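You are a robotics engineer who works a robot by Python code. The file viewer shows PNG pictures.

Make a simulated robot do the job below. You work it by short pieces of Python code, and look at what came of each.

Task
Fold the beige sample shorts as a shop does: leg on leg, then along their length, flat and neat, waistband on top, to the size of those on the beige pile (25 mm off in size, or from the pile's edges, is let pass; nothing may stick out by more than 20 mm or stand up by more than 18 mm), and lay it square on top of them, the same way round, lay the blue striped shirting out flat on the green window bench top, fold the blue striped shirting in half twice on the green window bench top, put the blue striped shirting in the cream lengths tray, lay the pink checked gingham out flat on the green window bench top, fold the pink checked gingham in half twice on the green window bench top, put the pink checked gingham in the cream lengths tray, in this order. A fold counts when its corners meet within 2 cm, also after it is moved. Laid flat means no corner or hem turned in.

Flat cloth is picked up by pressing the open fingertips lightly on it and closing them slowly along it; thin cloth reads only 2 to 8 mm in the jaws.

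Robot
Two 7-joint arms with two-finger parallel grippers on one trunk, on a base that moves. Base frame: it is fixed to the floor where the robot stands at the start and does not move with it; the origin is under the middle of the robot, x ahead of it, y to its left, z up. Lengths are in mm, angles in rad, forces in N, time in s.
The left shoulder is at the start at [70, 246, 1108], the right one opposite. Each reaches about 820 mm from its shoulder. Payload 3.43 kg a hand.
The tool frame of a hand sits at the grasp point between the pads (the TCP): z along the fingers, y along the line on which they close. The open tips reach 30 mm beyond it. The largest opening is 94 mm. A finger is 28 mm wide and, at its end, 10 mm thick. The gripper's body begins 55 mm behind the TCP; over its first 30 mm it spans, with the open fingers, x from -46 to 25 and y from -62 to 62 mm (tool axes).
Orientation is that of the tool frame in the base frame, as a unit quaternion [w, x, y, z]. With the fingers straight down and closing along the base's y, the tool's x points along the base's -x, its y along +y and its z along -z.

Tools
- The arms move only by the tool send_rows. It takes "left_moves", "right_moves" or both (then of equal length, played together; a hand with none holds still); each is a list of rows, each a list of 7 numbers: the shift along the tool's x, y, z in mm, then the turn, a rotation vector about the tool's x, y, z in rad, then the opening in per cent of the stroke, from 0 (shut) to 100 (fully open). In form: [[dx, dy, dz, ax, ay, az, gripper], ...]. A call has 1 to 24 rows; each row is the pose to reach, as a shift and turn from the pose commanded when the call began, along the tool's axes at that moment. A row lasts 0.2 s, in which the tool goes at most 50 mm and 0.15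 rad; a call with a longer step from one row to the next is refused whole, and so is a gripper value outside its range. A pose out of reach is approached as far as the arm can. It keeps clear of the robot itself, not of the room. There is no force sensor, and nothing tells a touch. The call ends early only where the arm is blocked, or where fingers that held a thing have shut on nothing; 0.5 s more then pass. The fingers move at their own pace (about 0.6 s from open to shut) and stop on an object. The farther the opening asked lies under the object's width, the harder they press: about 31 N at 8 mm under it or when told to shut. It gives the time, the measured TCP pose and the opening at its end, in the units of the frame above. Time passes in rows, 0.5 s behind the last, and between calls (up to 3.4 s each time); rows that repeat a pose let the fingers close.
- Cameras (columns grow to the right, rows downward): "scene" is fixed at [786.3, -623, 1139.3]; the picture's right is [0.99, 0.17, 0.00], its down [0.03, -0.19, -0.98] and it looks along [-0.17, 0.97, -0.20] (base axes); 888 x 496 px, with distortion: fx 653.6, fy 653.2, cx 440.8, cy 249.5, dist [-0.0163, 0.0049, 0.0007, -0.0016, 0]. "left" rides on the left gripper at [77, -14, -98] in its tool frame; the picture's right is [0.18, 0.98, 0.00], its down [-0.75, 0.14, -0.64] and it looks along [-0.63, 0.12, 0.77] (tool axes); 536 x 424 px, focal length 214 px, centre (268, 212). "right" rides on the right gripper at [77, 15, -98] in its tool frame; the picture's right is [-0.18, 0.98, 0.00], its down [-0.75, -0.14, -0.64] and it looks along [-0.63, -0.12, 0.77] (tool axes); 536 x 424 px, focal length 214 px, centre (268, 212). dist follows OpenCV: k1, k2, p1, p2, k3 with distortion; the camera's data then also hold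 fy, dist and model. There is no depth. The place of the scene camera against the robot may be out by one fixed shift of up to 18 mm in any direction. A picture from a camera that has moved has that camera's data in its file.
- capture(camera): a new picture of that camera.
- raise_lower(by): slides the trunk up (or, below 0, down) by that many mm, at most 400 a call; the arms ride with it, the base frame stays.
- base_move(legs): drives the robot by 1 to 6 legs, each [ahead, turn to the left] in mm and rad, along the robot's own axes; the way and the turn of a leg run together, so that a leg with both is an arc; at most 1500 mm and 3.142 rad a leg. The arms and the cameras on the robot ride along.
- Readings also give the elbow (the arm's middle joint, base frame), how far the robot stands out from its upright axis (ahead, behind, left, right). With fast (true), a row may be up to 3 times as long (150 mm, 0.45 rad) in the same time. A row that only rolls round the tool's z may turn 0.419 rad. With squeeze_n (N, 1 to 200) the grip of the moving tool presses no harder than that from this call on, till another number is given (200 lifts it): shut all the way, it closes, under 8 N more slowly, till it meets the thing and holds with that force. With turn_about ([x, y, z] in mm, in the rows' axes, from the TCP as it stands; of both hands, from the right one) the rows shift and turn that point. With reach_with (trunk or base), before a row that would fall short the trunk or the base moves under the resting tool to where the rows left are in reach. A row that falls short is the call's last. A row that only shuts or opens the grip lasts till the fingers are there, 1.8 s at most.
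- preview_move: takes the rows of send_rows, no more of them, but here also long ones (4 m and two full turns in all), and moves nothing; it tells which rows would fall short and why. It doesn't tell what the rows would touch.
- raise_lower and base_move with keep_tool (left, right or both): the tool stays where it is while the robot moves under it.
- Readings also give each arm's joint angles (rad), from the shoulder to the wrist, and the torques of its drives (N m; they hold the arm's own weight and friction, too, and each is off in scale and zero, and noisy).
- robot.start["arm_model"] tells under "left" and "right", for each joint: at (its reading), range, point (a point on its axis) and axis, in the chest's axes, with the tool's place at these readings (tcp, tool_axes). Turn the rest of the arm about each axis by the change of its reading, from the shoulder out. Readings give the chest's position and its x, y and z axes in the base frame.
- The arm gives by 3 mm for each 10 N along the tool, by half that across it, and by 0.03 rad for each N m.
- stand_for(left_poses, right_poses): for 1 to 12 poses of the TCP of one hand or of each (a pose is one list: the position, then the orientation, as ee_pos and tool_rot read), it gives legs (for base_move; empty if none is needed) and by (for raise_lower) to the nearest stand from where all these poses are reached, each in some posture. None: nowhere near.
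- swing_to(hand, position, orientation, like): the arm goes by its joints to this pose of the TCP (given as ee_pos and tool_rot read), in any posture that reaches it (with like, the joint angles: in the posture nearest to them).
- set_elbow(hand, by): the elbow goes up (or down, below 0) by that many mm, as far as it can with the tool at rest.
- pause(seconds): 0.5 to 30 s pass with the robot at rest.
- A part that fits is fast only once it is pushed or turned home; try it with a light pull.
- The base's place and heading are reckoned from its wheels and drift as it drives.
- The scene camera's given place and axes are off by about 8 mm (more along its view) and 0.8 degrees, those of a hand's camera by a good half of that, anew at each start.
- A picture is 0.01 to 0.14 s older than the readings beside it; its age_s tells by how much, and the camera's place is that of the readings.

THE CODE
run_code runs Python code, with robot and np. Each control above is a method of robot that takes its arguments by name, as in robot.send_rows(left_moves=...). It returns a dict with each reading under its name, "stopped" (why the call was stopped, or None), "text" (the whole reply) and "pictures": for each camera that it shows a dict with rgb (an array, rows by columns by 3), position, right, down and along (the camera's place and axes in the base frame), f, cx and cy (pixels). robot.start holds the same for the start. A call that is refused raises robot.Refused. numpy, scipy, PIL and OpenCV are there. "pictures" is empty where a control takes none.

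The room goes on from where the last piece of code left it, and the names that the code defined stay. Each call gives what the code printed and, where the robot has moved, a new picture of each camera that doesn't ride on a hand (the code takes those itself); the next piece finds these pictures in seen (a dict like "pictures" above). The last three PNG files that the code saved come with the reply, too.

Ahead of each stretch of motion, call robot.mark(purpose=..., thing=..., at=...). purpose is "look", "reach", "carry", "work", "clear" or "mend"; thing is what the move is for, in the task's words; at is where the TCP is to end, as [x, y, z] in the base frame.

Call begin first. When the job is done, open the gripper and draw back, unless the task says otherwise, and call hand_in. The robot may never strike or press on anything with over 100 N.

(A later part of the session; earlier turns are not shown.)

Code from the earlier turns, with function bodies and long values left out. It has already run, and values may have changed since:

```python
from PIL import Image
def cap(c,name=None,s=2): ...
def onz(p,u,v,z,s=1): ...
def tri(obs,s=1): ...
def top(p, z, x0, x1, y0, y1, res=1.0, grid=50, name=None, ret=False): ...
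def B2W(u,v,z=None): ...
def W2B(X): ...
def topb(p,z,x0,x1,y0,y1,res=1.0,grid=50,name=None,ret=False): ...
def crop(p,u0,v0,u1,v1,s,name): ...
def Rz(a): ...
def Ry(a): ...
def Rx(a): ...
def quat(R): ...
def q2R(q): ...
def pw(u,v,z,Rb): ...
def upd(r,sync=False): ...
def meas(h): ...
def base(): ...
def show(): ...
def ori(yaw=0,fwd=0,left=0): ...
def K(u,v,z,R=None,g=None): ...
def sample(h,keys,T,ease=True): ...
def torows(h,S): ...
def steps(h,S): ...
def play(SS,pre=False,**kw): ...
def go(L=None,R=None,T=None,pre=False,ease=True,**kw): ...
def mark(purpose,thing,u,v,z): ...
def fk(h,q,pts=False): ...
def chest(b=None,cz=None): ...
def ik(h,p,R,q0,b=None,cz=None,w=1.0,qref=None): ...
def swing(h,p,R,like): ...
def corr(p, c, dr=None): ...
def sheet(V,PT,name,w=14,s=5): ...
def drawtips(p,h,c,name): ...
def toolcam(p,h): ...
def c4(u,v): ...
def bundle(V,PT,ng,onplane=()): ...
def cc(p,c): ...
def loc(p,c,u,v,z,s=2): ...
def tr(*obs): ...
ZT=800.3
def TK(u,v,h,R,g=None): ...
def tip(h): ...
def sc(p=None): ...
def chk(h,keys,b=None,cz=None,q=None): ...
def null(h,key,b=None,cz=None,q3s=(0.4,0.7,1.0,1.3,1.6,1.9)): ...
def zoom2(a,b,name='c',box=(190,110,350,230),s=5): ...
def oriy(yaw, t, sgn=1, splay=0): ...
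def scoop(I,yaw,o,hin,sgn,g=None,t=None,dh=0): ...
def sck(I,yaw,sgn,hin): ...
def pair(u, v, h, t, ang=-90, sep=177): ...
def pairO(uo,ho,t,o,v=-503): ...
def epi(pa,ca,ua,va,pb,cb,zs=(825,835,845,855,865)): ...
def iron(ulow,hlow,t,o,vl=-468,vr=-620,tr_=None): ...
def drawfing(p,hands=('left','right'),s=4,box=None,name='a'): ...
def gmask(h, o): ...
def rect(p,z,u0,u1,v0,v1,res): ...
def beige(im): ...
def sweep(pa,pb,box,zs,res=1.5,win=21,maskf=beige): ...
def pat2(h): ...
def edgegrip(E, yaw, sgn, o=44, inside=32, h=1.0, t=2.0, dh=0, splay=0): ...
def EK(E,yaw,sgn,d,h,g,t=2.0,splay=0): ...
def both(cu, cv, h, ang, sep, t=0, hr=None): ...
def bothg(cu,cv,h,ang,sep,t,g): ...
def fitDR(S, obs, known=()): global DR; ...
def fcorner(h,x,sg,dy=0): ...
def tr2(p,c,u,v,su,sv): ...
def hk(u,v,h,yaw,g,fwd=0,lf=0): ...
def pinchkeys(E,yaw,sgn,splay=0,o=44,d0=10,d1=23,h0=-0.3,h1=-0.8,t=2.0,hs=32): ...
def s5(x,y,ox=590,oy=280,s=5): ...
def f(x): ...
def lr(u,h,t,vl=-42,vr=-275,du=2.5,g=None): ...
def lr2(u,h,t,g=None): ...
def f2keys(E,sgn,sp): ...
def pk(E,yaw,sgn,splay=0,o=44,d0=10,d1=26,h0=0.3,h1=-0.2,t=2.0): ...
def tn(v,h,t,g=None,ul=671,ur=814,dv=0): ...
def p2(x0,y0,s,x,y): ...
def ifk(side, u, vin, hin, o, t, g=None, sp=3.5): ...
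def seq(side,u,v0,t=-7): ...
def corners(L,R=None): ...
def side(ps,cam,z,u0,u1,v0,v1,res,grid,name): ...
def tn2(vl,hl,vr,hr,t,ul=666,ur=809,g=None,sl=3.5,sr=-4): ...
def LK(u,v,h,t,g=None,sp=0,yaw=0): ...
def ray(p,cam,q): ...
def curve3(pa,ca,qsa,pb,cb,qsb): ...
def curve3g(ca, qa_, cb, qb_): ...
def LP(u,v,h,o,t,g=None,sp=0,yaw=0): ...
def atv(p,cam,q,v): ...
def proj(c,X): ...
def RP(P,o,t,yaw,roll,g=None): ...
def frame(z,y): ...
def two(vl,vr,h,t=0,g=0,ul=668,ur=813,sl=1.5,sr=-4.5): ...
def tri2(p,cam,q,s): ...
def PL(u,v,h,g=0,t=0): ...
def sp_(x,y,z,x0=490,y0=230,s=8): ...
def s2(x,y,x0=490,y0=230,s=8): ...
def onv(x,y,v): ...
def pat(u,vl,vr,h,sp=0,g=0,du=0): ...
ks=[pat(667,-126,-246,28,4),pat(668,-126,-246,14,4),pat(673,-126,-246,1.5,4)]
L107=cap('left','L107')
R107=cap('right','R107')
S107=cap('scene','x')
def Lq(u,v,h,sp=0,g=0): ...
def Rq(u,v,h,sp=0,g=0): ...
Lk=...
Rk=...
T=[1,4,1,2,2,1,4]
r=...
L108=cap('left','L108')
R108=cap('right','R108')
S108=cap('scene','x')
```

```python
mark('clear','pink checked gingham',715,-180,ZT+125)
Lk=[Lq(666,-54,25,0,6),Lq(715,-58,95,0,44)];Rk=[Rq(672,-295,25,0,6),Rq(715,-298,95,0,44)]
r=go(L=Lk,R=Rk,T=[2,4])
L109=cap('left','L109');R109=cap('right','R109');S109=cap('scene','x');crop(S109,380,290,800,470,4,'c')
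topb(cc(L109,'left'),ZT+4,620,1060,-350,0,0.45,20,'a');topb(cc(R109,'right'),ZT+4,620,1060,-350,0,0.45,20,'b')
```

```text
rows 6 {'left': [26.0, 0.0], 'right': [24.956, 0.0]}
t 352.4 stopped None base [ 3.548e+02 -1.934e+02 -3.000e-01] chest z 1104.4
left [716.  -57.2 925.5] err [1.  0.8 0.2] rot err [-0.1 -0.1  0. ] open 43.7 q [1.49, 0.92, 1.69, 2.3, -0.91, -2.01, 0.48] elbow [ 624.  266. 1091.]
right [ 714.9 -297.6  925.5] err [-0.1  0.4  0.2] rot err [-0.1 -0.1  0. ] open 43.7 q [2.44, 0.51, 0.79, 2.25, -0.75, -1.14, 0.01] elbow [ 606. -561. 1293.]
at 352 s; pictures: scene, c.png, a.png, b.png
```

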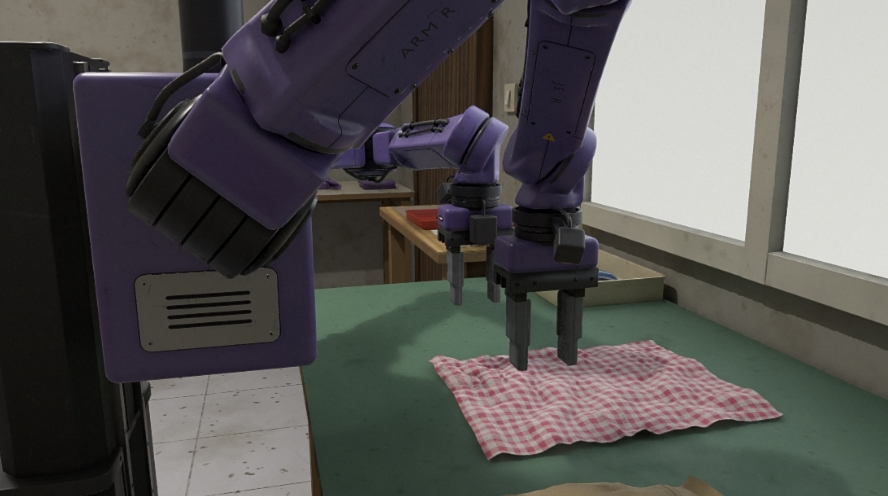

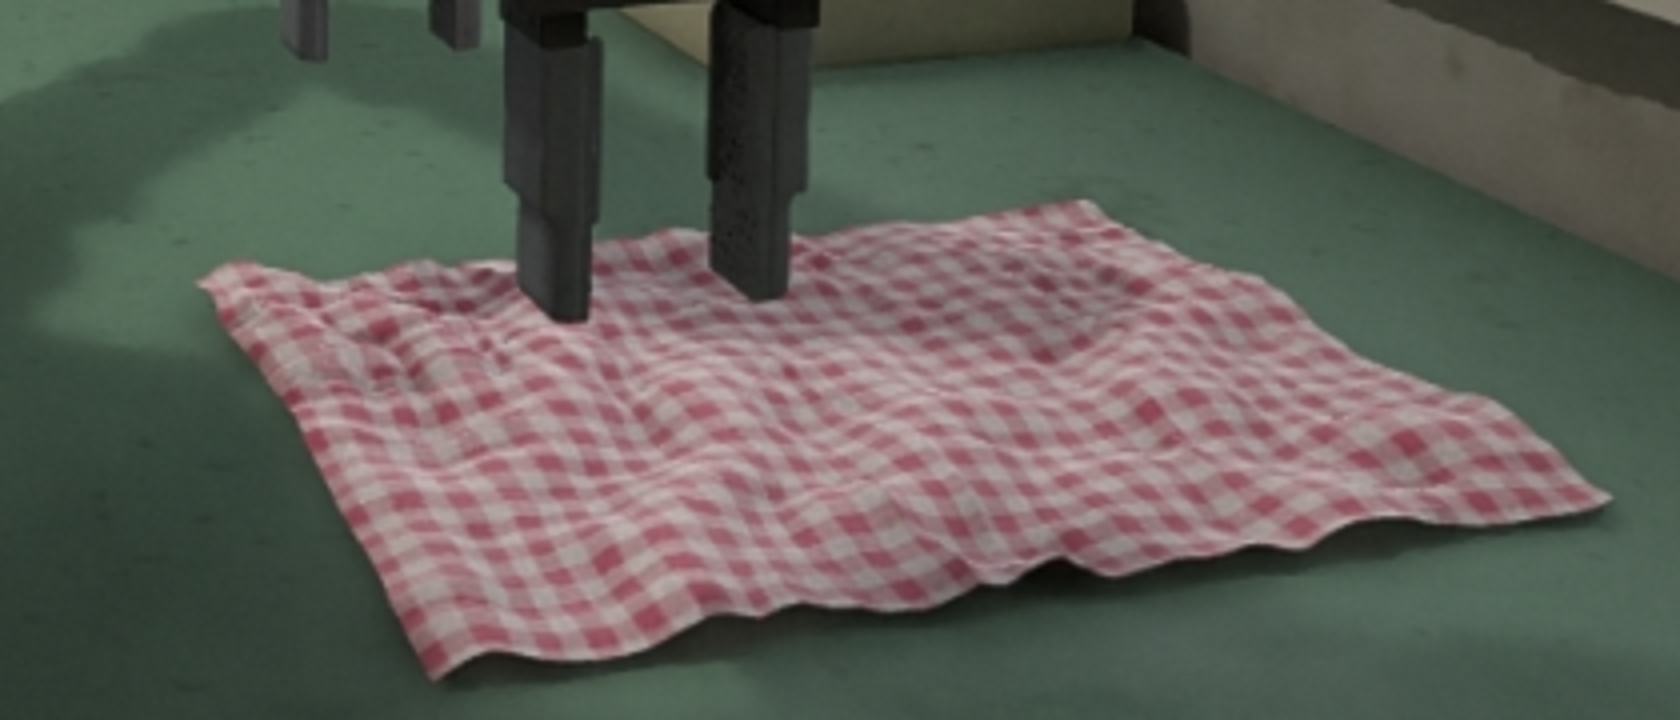

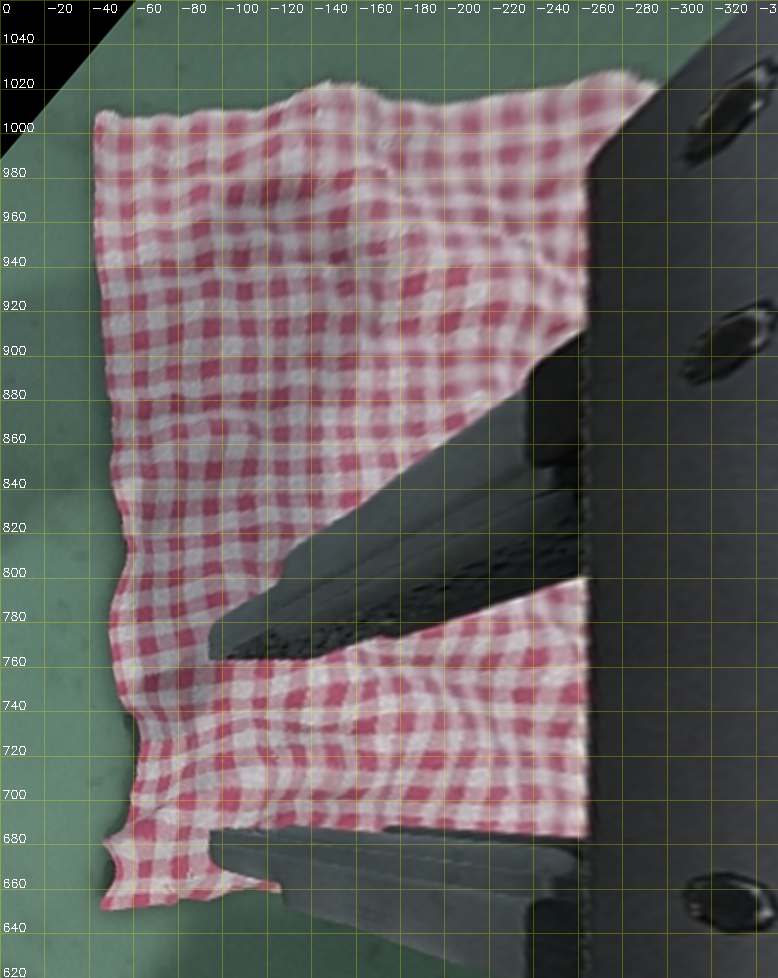

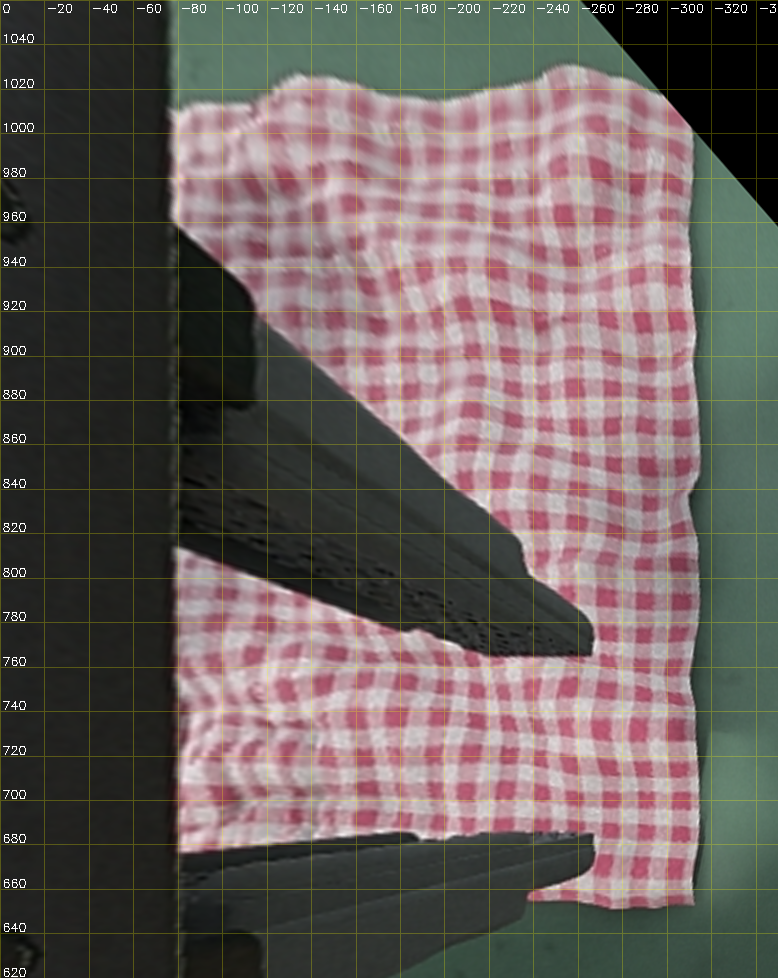

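```python
print(tr2(L109,'left',*[float(x) for x in (proj(cc(L109,'left'),B2W(651,-45,ZT+4))[0][0]*2)],380+197/4,290+286/4))
EFL=(1007,-60);EFR=(1014,-295)
Lk=[EK(EFL,90,-1,8,50,44)]+pk(EFL,90,-1,d0=8,d1=27,h0=-0.3,h1=-0.8)
Rk=[EK(EFR,90,1,8,50,44)]+pk(EFR,90,1,d0=8,d1=27,h0=-0.3,h1=-0.8)
r=go(L=Lk,R=Rk,T=[8,3,2,1,6,1],pre=True)
chk('left',Lk[:3]);chk('right',Rk[:3])
```

```text
(array([650.6, -43.5, 807.6]), [1.0, 1.0])
rows 21 {'left': [48.93, 0.006], 'right': [50.12, 0.006]}
every row is in reach
left [1000.  -60.  880.] q [ 1.44  0.27  1.73  0.86 -1.08 -1.97 -0.34] err 0.0 elbow [ 711.  100. 1072.]
left [1000.  -60.  838.] q [ 1.38  0.25  1.71  0.82 -1.15 -1.87 -0.41] err 0.0 elbow [ 709.   94. 1054.]
left [1000.  -60.  830.] q [ 1.37  0.24  1.71  0.8  -1.17 -1.85 -0.43] err 0.0 elbow [ 709.   92. 1051.]
right [1007. -295.  880.] q [ 1.73  0.05  0.95  0.67 -0.47 -1.63 -0.59] err 0.0 elbow [ 713. -431. 1133.]
right [1007. -295.  838.] q [ 1.64  0.02  0.93  0.62 -0.51 -1.56 -0.63] err 0.0 elbow [ 714. -424. 1108.]
right [1007. -295.  830.] q [ 1.63  0.01  0.93  0.6  -0.52 -1.55 -0.64] err 0.0 elbow [ 714. -422. 1103.]
at 352 s; pictures: scene
```

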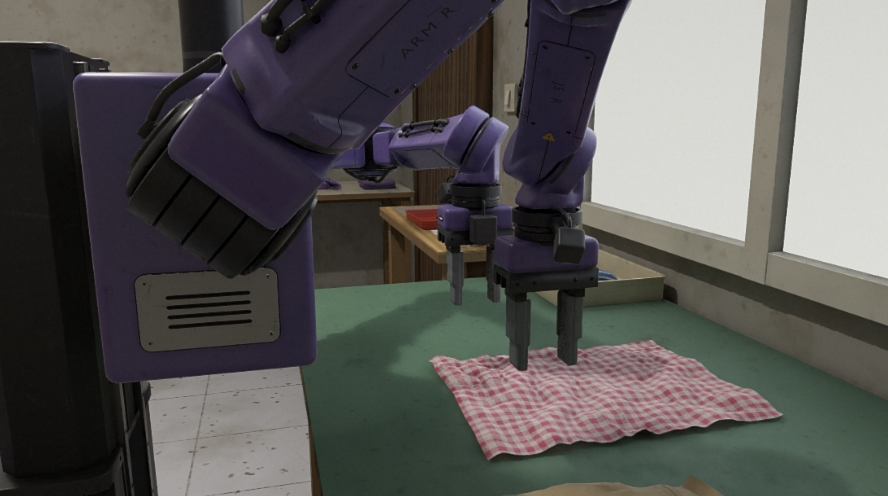

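```python
mark('reach','pink checked gingham',1000,-178,ZT+80)
r=go(L=Lk[:1],R=Rk[:1],T=[9])
L110=cap('left','x');R110=cap('right','x');S110=cap('scene','x');crop(S110,400,300,820,480,4,'c')
topb(cc(L110,'left'),ZT+4,930,1060,-150,-20,0.15,10,'a');topb(cc(R110,'right'),ZT+4,930,1060,-340,-210,0.15,10,'b')
```

```text
rows 9 {'left': [39.983, 0.005], 'right': [40.942, 0.005]}
t 354.7 stopped None base [ 3.548e+02 -1.934e+02 -3.000e-01] chest z 1104.6
left [1000.4  -59.9  880.7] err [0.4 0.1 0.4] rot err [ 0.   0.1 -0.1] open 43.7 q [1.43, 0.25, 1.77, 0.83, -1.11, -1.99, -0.35] elbow [ 710.   96. 1069.]
right [1006.7 -295.1  880.1] err [-0.3 -0.1 -0.2] rot err [-0.1  0.   0.1] open 43.7 q [1.74, 0.04, 0.9, 0.66, -0.43, -1.62, -0.61] elbow [ 711. -427. 1134.]
at 355 s; pictures: scene, c.png, a.png, b.png
```

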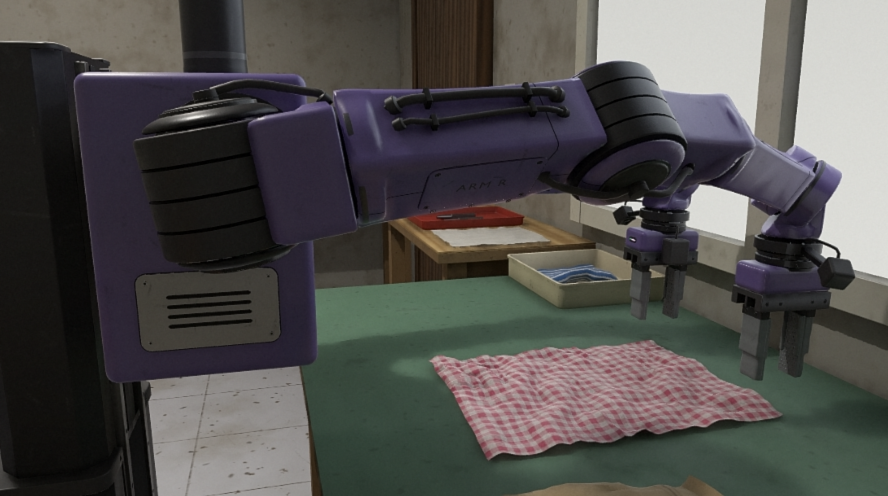

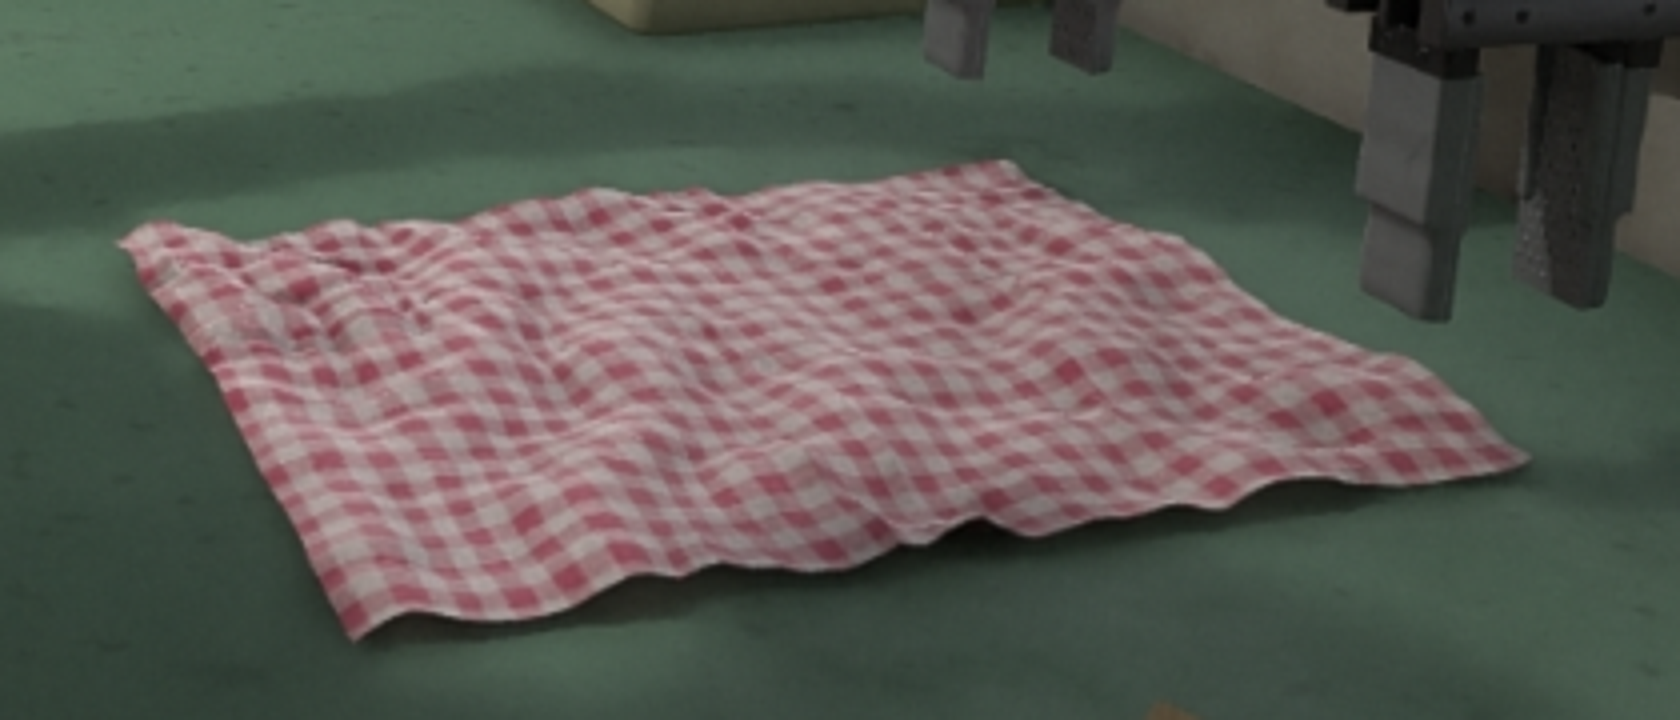

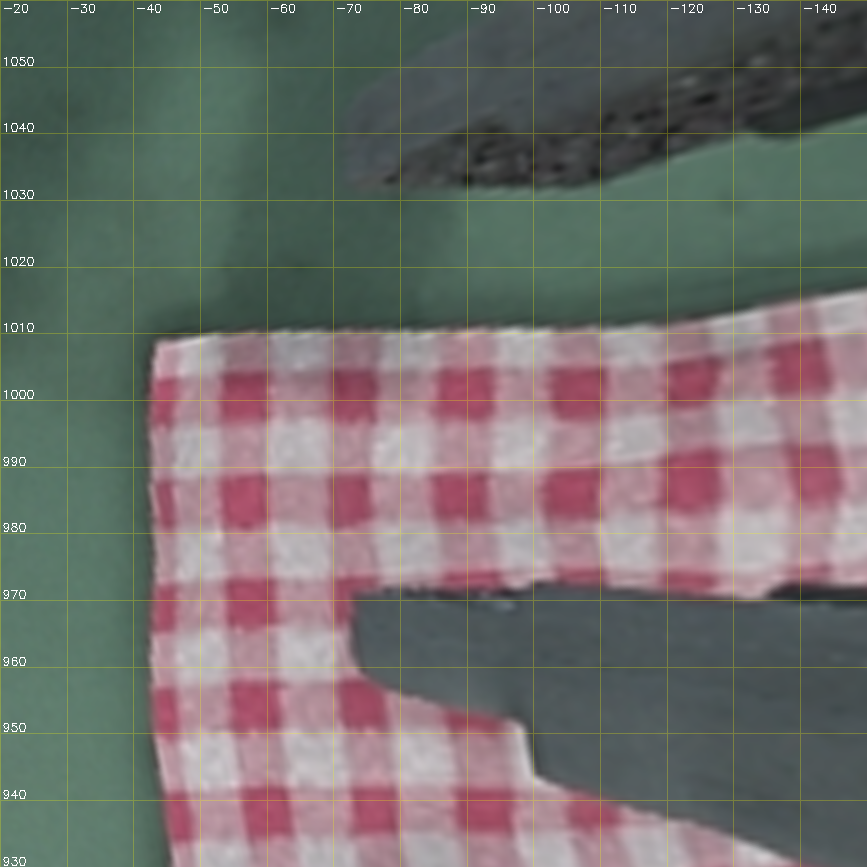

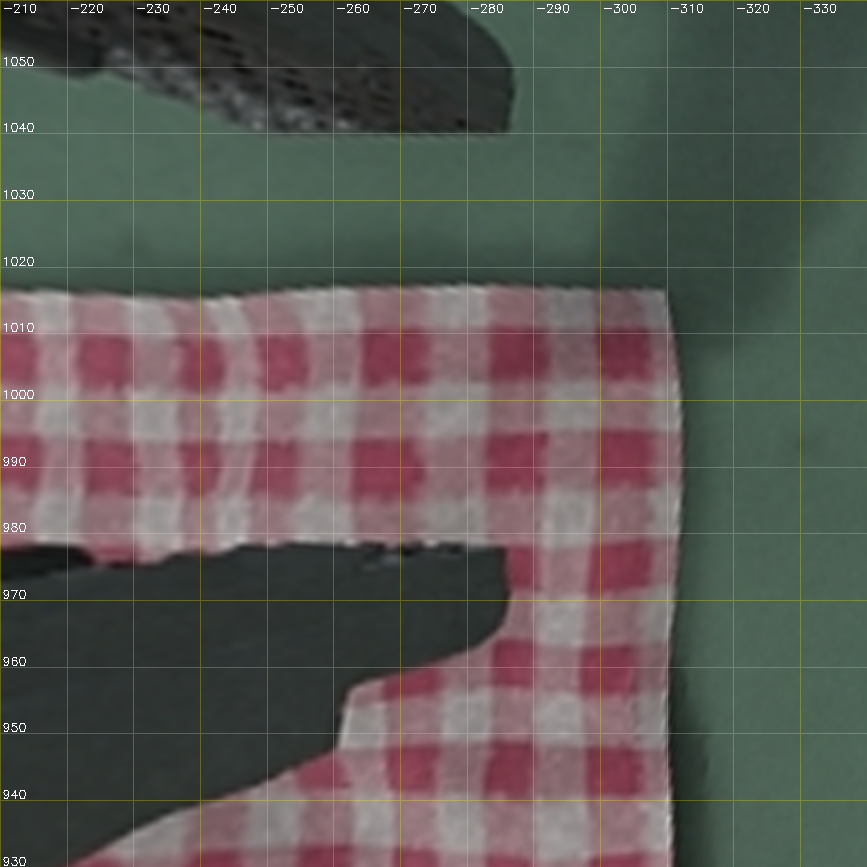

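```python
EFL=(1010,-61);EFR=(1017,-292)
Lk=pk(EFL,90,-1,d0=7,d1=27,h0=-0.3,h1=-0.8);Rk=pk(EFR,90,1,d0=7,d1=27,h0=-0.3,h1=-0.8)
T=[3,2,1,6,1]
r=go(L=Lk,R=Rk,T=T,pre=True,ease=False)
if 'short' not in r['text']:
    mark('reach','pink checked gingham',987,-177,ZT+30)
    r=go(L=Lk,R=Rk,T=T,ease=False)
L111=cap('left','x');R111=cap('right','x');S111=cap('scene','x');crop(S111,600,300,820,440,7,'c')
crop(L111,160,110,320,250,7,'a');crop(R111,220,100,380,240,7,'b')
```

```text
rows 13 {'left': [14.067, 0.0], 'right': [14.099, 0.0]}
every row is in reach
rows 13 {'left': [14.067, 0.0], 'right': [14.099, 0.0]}
t 357.8 stopped None base [ 3.548e+02 -1.934e+02 -3.000e-01] chest z 1104.4
left [984.5 -61.1 831.2] err [ 0.5 -0.1  0.9] rot err [-0.  -0.1  0. ] open 1.9 q [1.32, 0.3, 1.78, 0.93, -1.21, -1.9, -0.34] elbow [ 702.  109. 1041.]
right [ 990.9 -291.5  831.6] err [-0.1  0.5  1.3] rot err [-0.  -0.3  0.1] open 1.6 q [1.71, 0.06, 0.84, 0.79, -0.49, -1.45, -0.62] elbow [ 712. -436. 1126.]
at 358 s; pictures: scene, c.png, a.png, b.png
```

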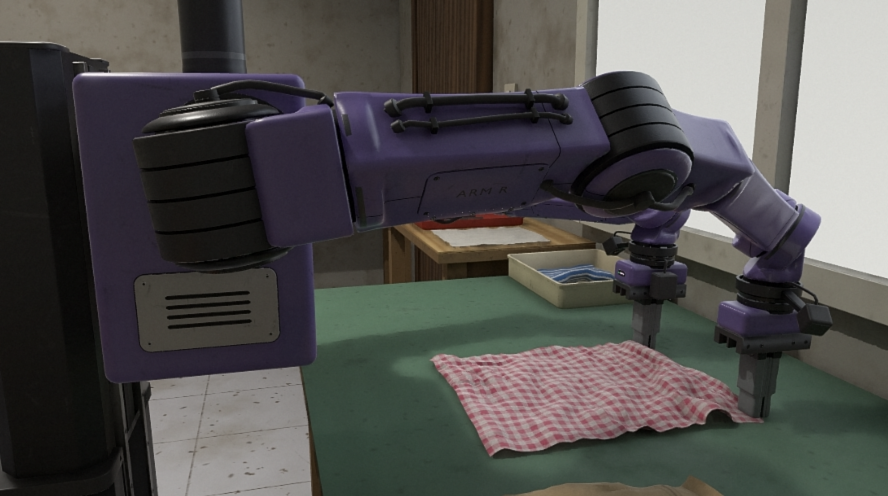

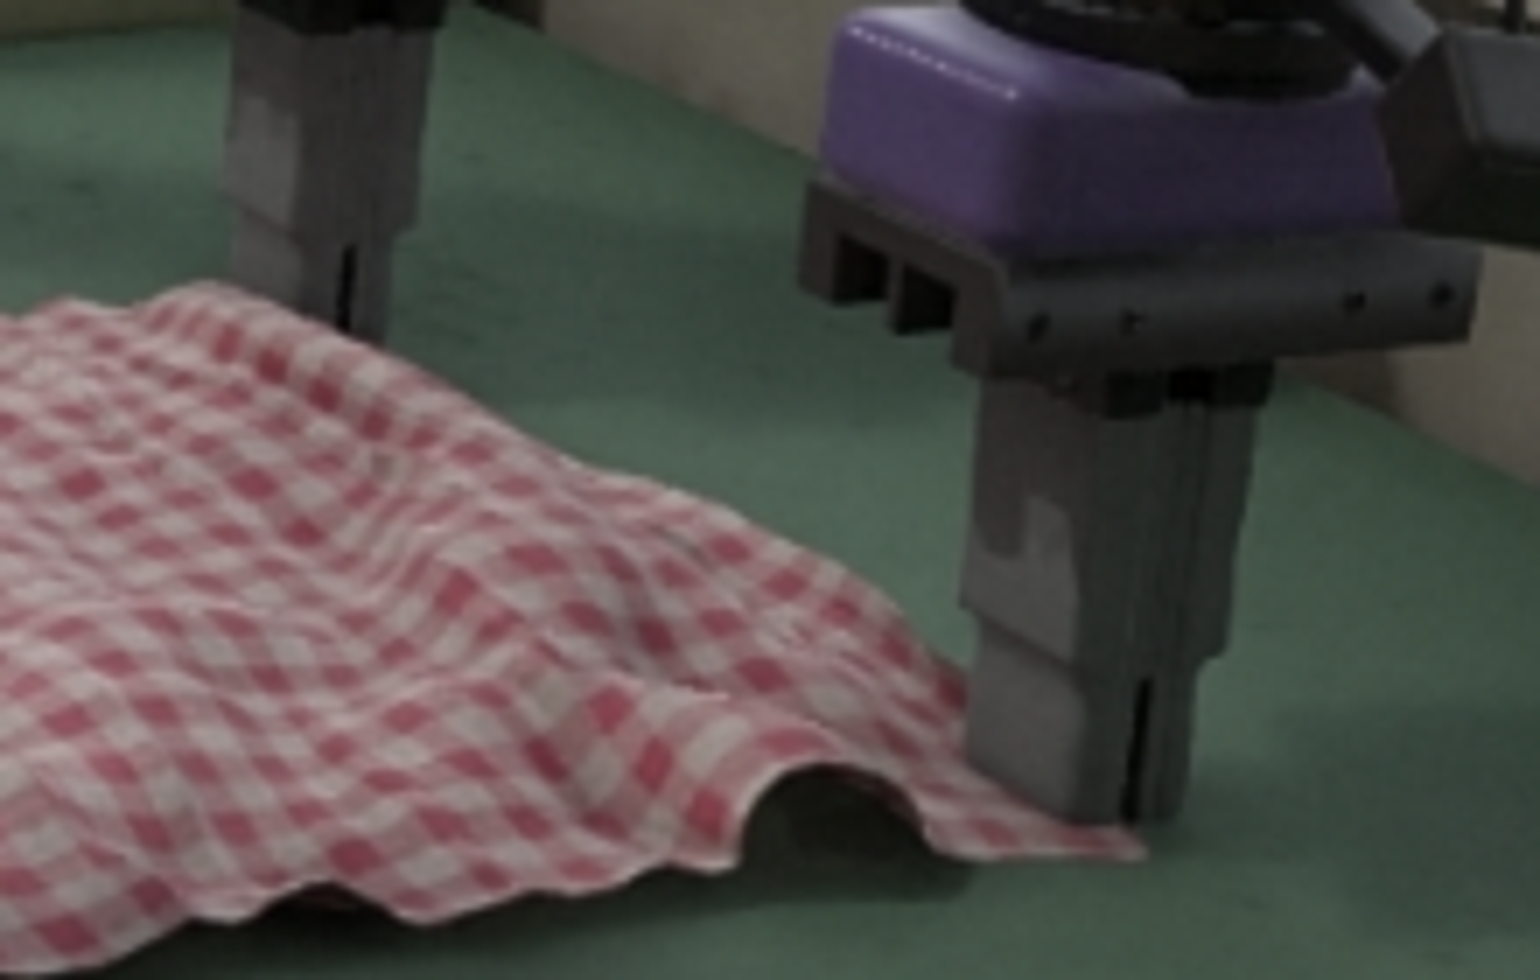

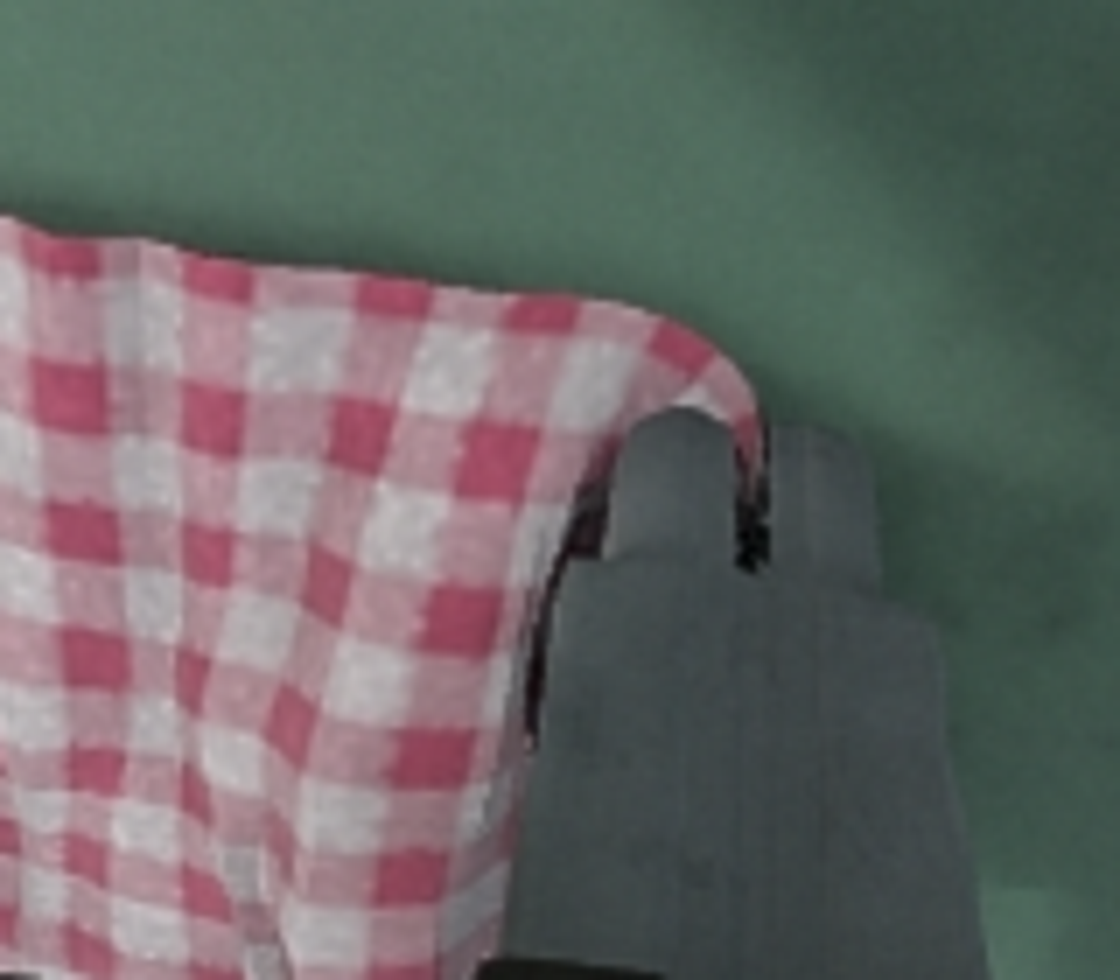

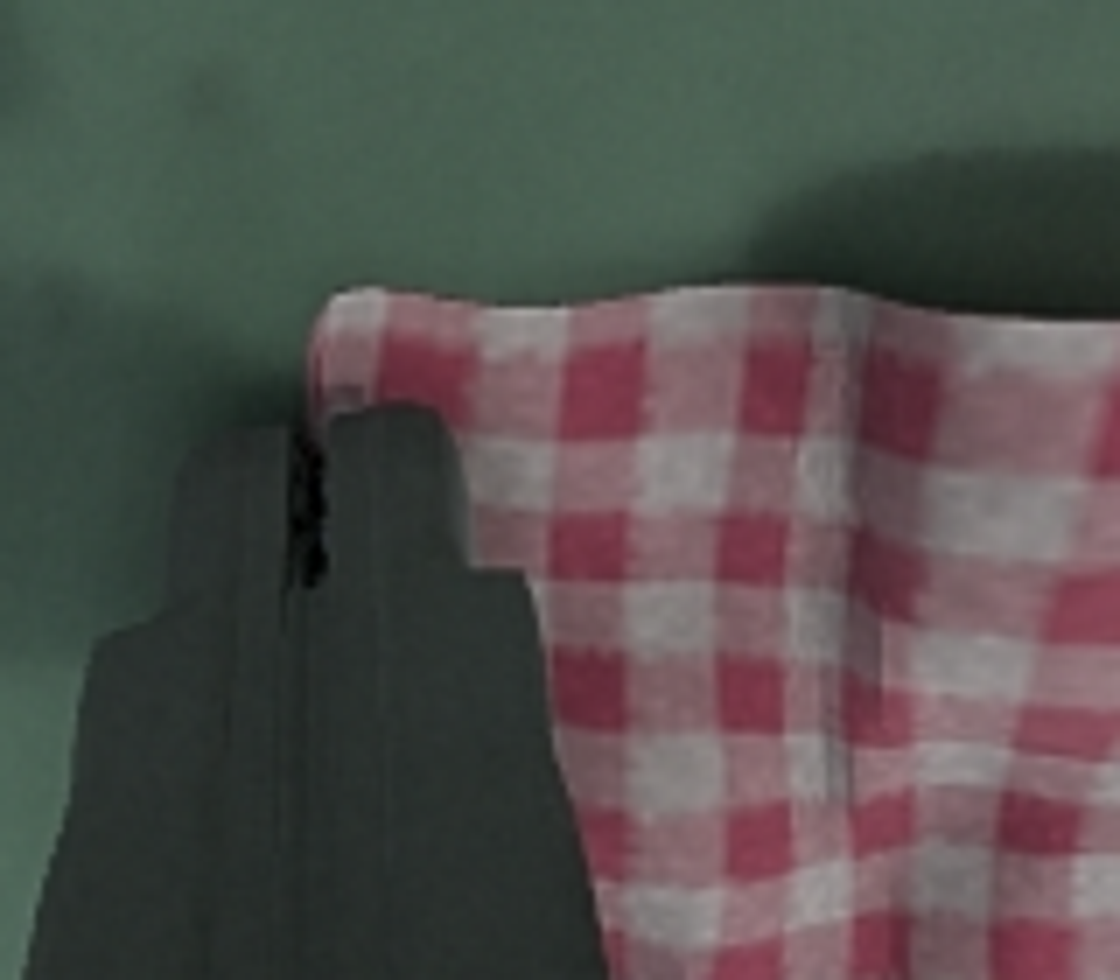

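```python
def FK(ul,ur,h,t,vl=-61,vr=-292,g=0): return TK(ul,vl,h,oriy(-90,t,1),g),TK(ur,vr,h,oriy(-90,t,-1),g)
mark('work','pink checked gingham',965,-177,ZT+75)
ks=[FK(981,987,14,-2),FK(958,966,45,0)]
r=go(L=[k[0] for k in ks],R=[k[1] for k in ks],T=[2,2])
L112=cap('left','x');R112=cap('right','x');S112=cap('scene','x');crop(S112,600,280,820,440,7,'c')
crop(L112,160,110,320,250,7,'a');crop(R112,220,100,380,240,7,'b')
```

```text
rows 4 {'left': [19.881, 0.019], 'right': [19.492, 0.019]}
t 359.2 stopped None base [ 3.548e+02 -1.934e+02 -3.000e-01] chest z 1104.3
left [958.7 -60.9 874.9] err [ 0.7  0.1 -0.4] rot err [0.1 0.1 0.2] open 1.9 q [1.38, 0.43, 1.76, 1.21, -1.12, -1.97, -0.16] elbow [ 696.  148. 1058.]
right [ 966.6 -292.5  875.3] err [ 0.6 -0.5  0. ] rot err [-0.1  0.1  0.1] open 1.6 q [1.88, 0.18, 0.86, 1.09, -0.56, -1.41, -0.5] elbow [ 703. -470. 1175.]
at 359 s; pictures: scene, c.png, a.png, b.png
```

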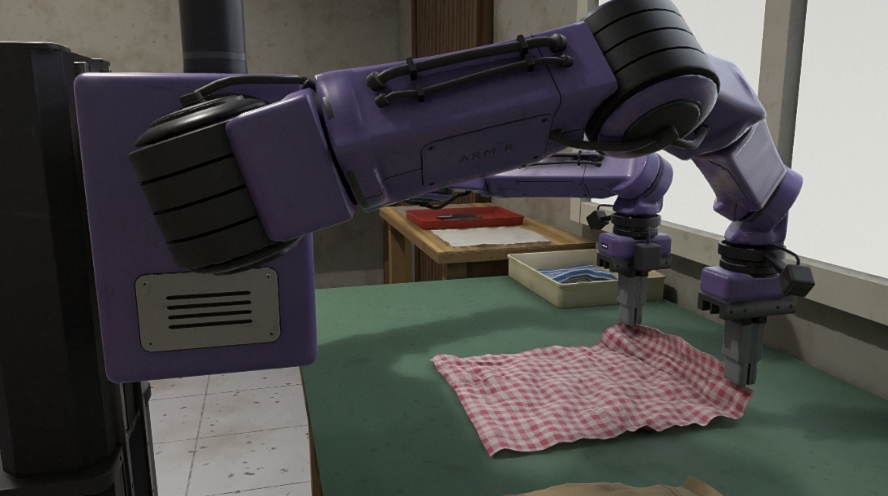

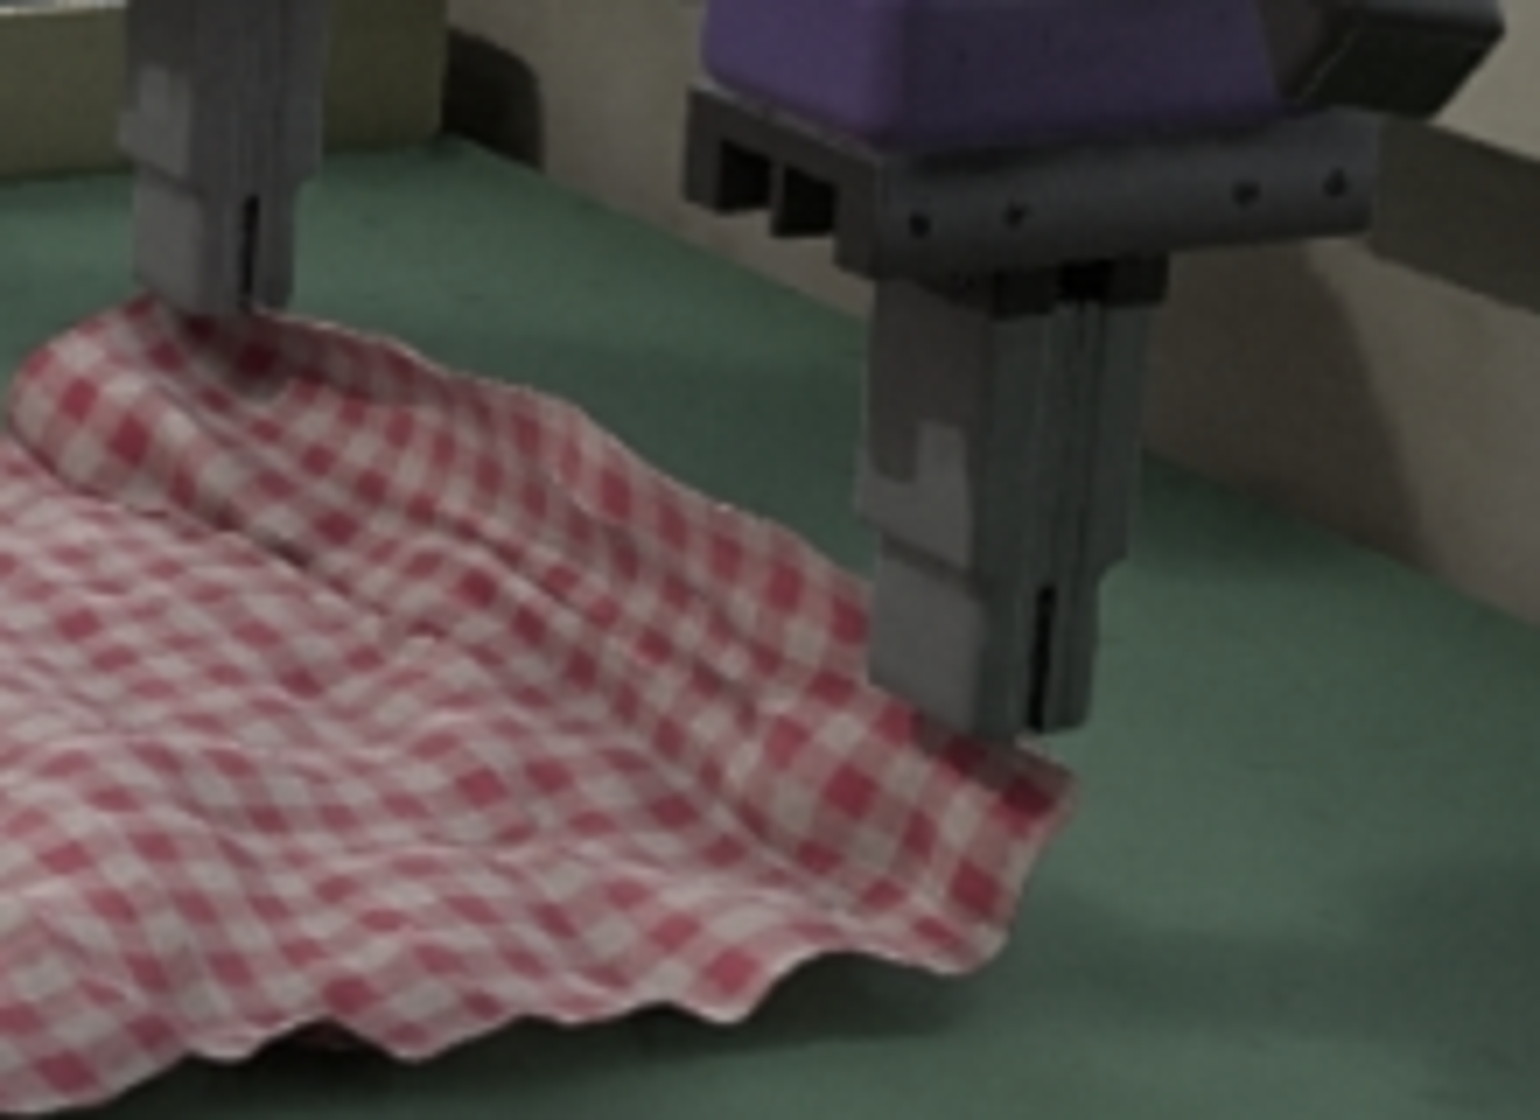

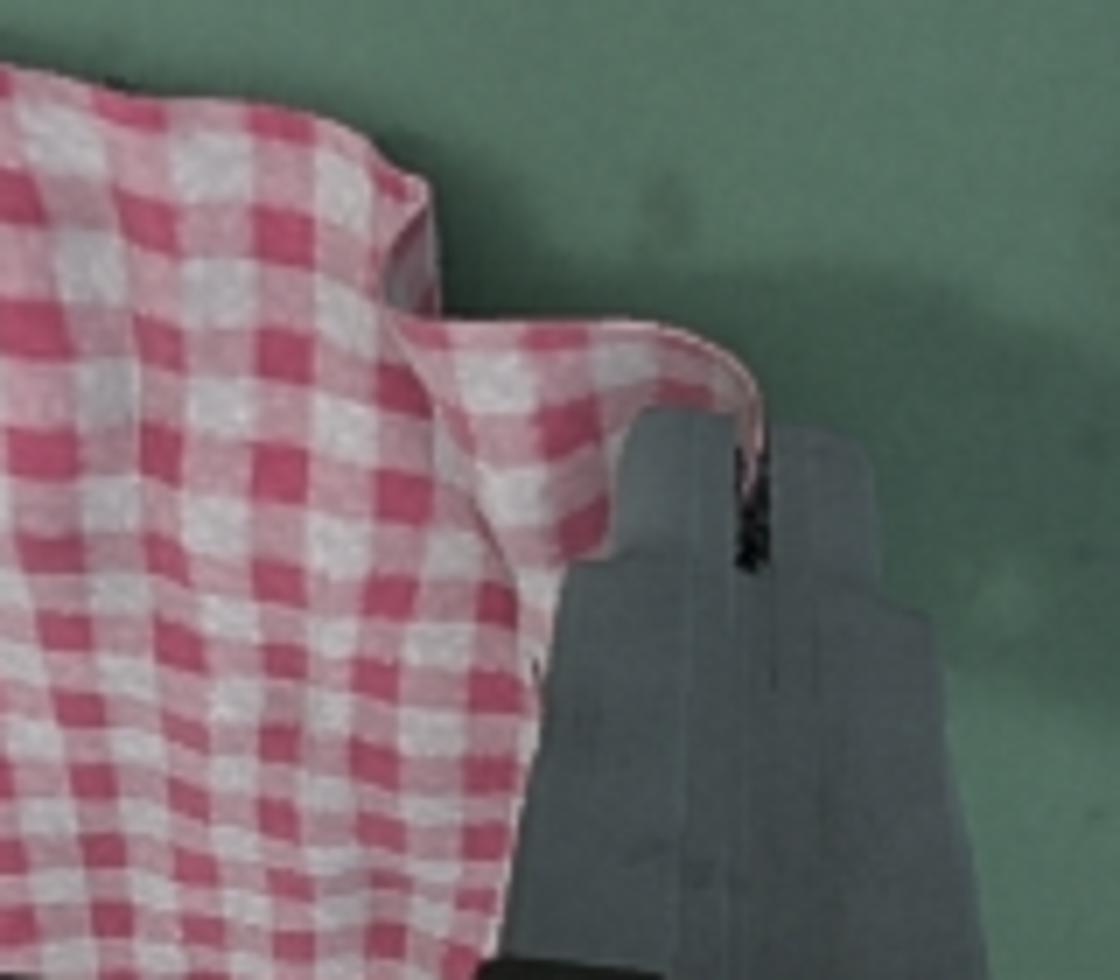

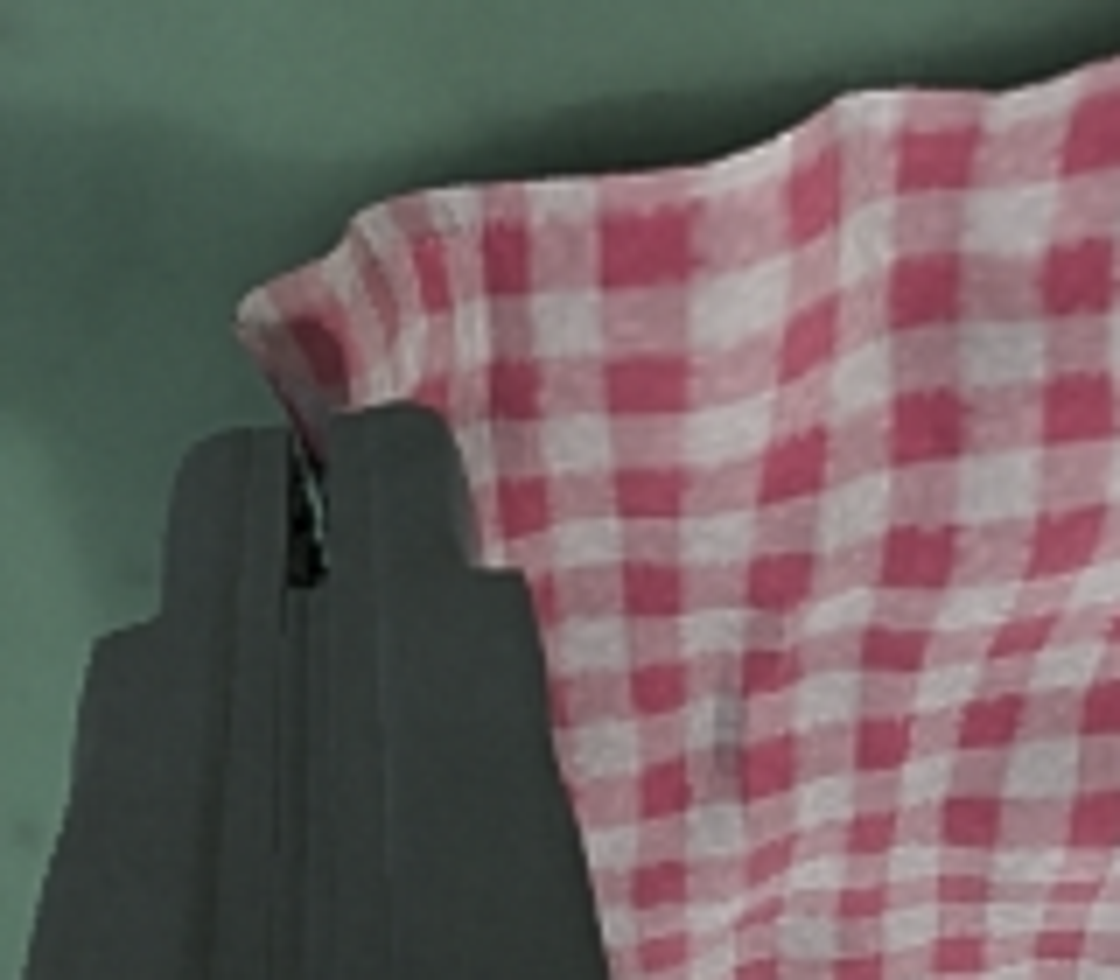

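```python
mark('work','pink checked gingham',852,-177,ZT+192)
ks=[FK(946,950,78,0),FK(903,907,118,0),FK(850,854,163,2)]
r=go(L=[k[0] for k in ks],R=[k[1] for k in ks],T=[2,3,4])
L113=cap('left','x');R113=cap('right','x');S113=cap('scene','x');crop(S113,400,230,760,480,4,'c')
topb(cc(L113,'left'),ZT+4,620,920,-350,0,0.4,20,'a');topb(cc(R113,'right'),ZT+4,620,920,-350,0,0.4,20,'b')
```

```text
rows 9 {'left': [20.815, 0.012], 'right': [20.815, 0.012]}
t 361.7 stopped None base [ 3.548e+02 -1.934e+02 -3.000e-01] chest z 1102.3
left [848.9 -60.9 993.6] err [-0.   0.1  0.3] rot err [-0.  -0.1  0. ] open 1.9 q [1.63, 0.7, 1.73, 1.78, -0.77, -2.15, 0.27] elbow [ 665.  217. 1121.]
right [ 853.  -291.8  993.6] err [0.1 0.2 0.3] rot err [-0.2 -0.  -0.2] open 1.6 q [2.34, 0.4, 0.87, 1.7, -0.5, -1.43, -0.23] elbow [ 633. -532. 1280.]
at 362 s; pictures: scene, c.png, a.png, b.png
```

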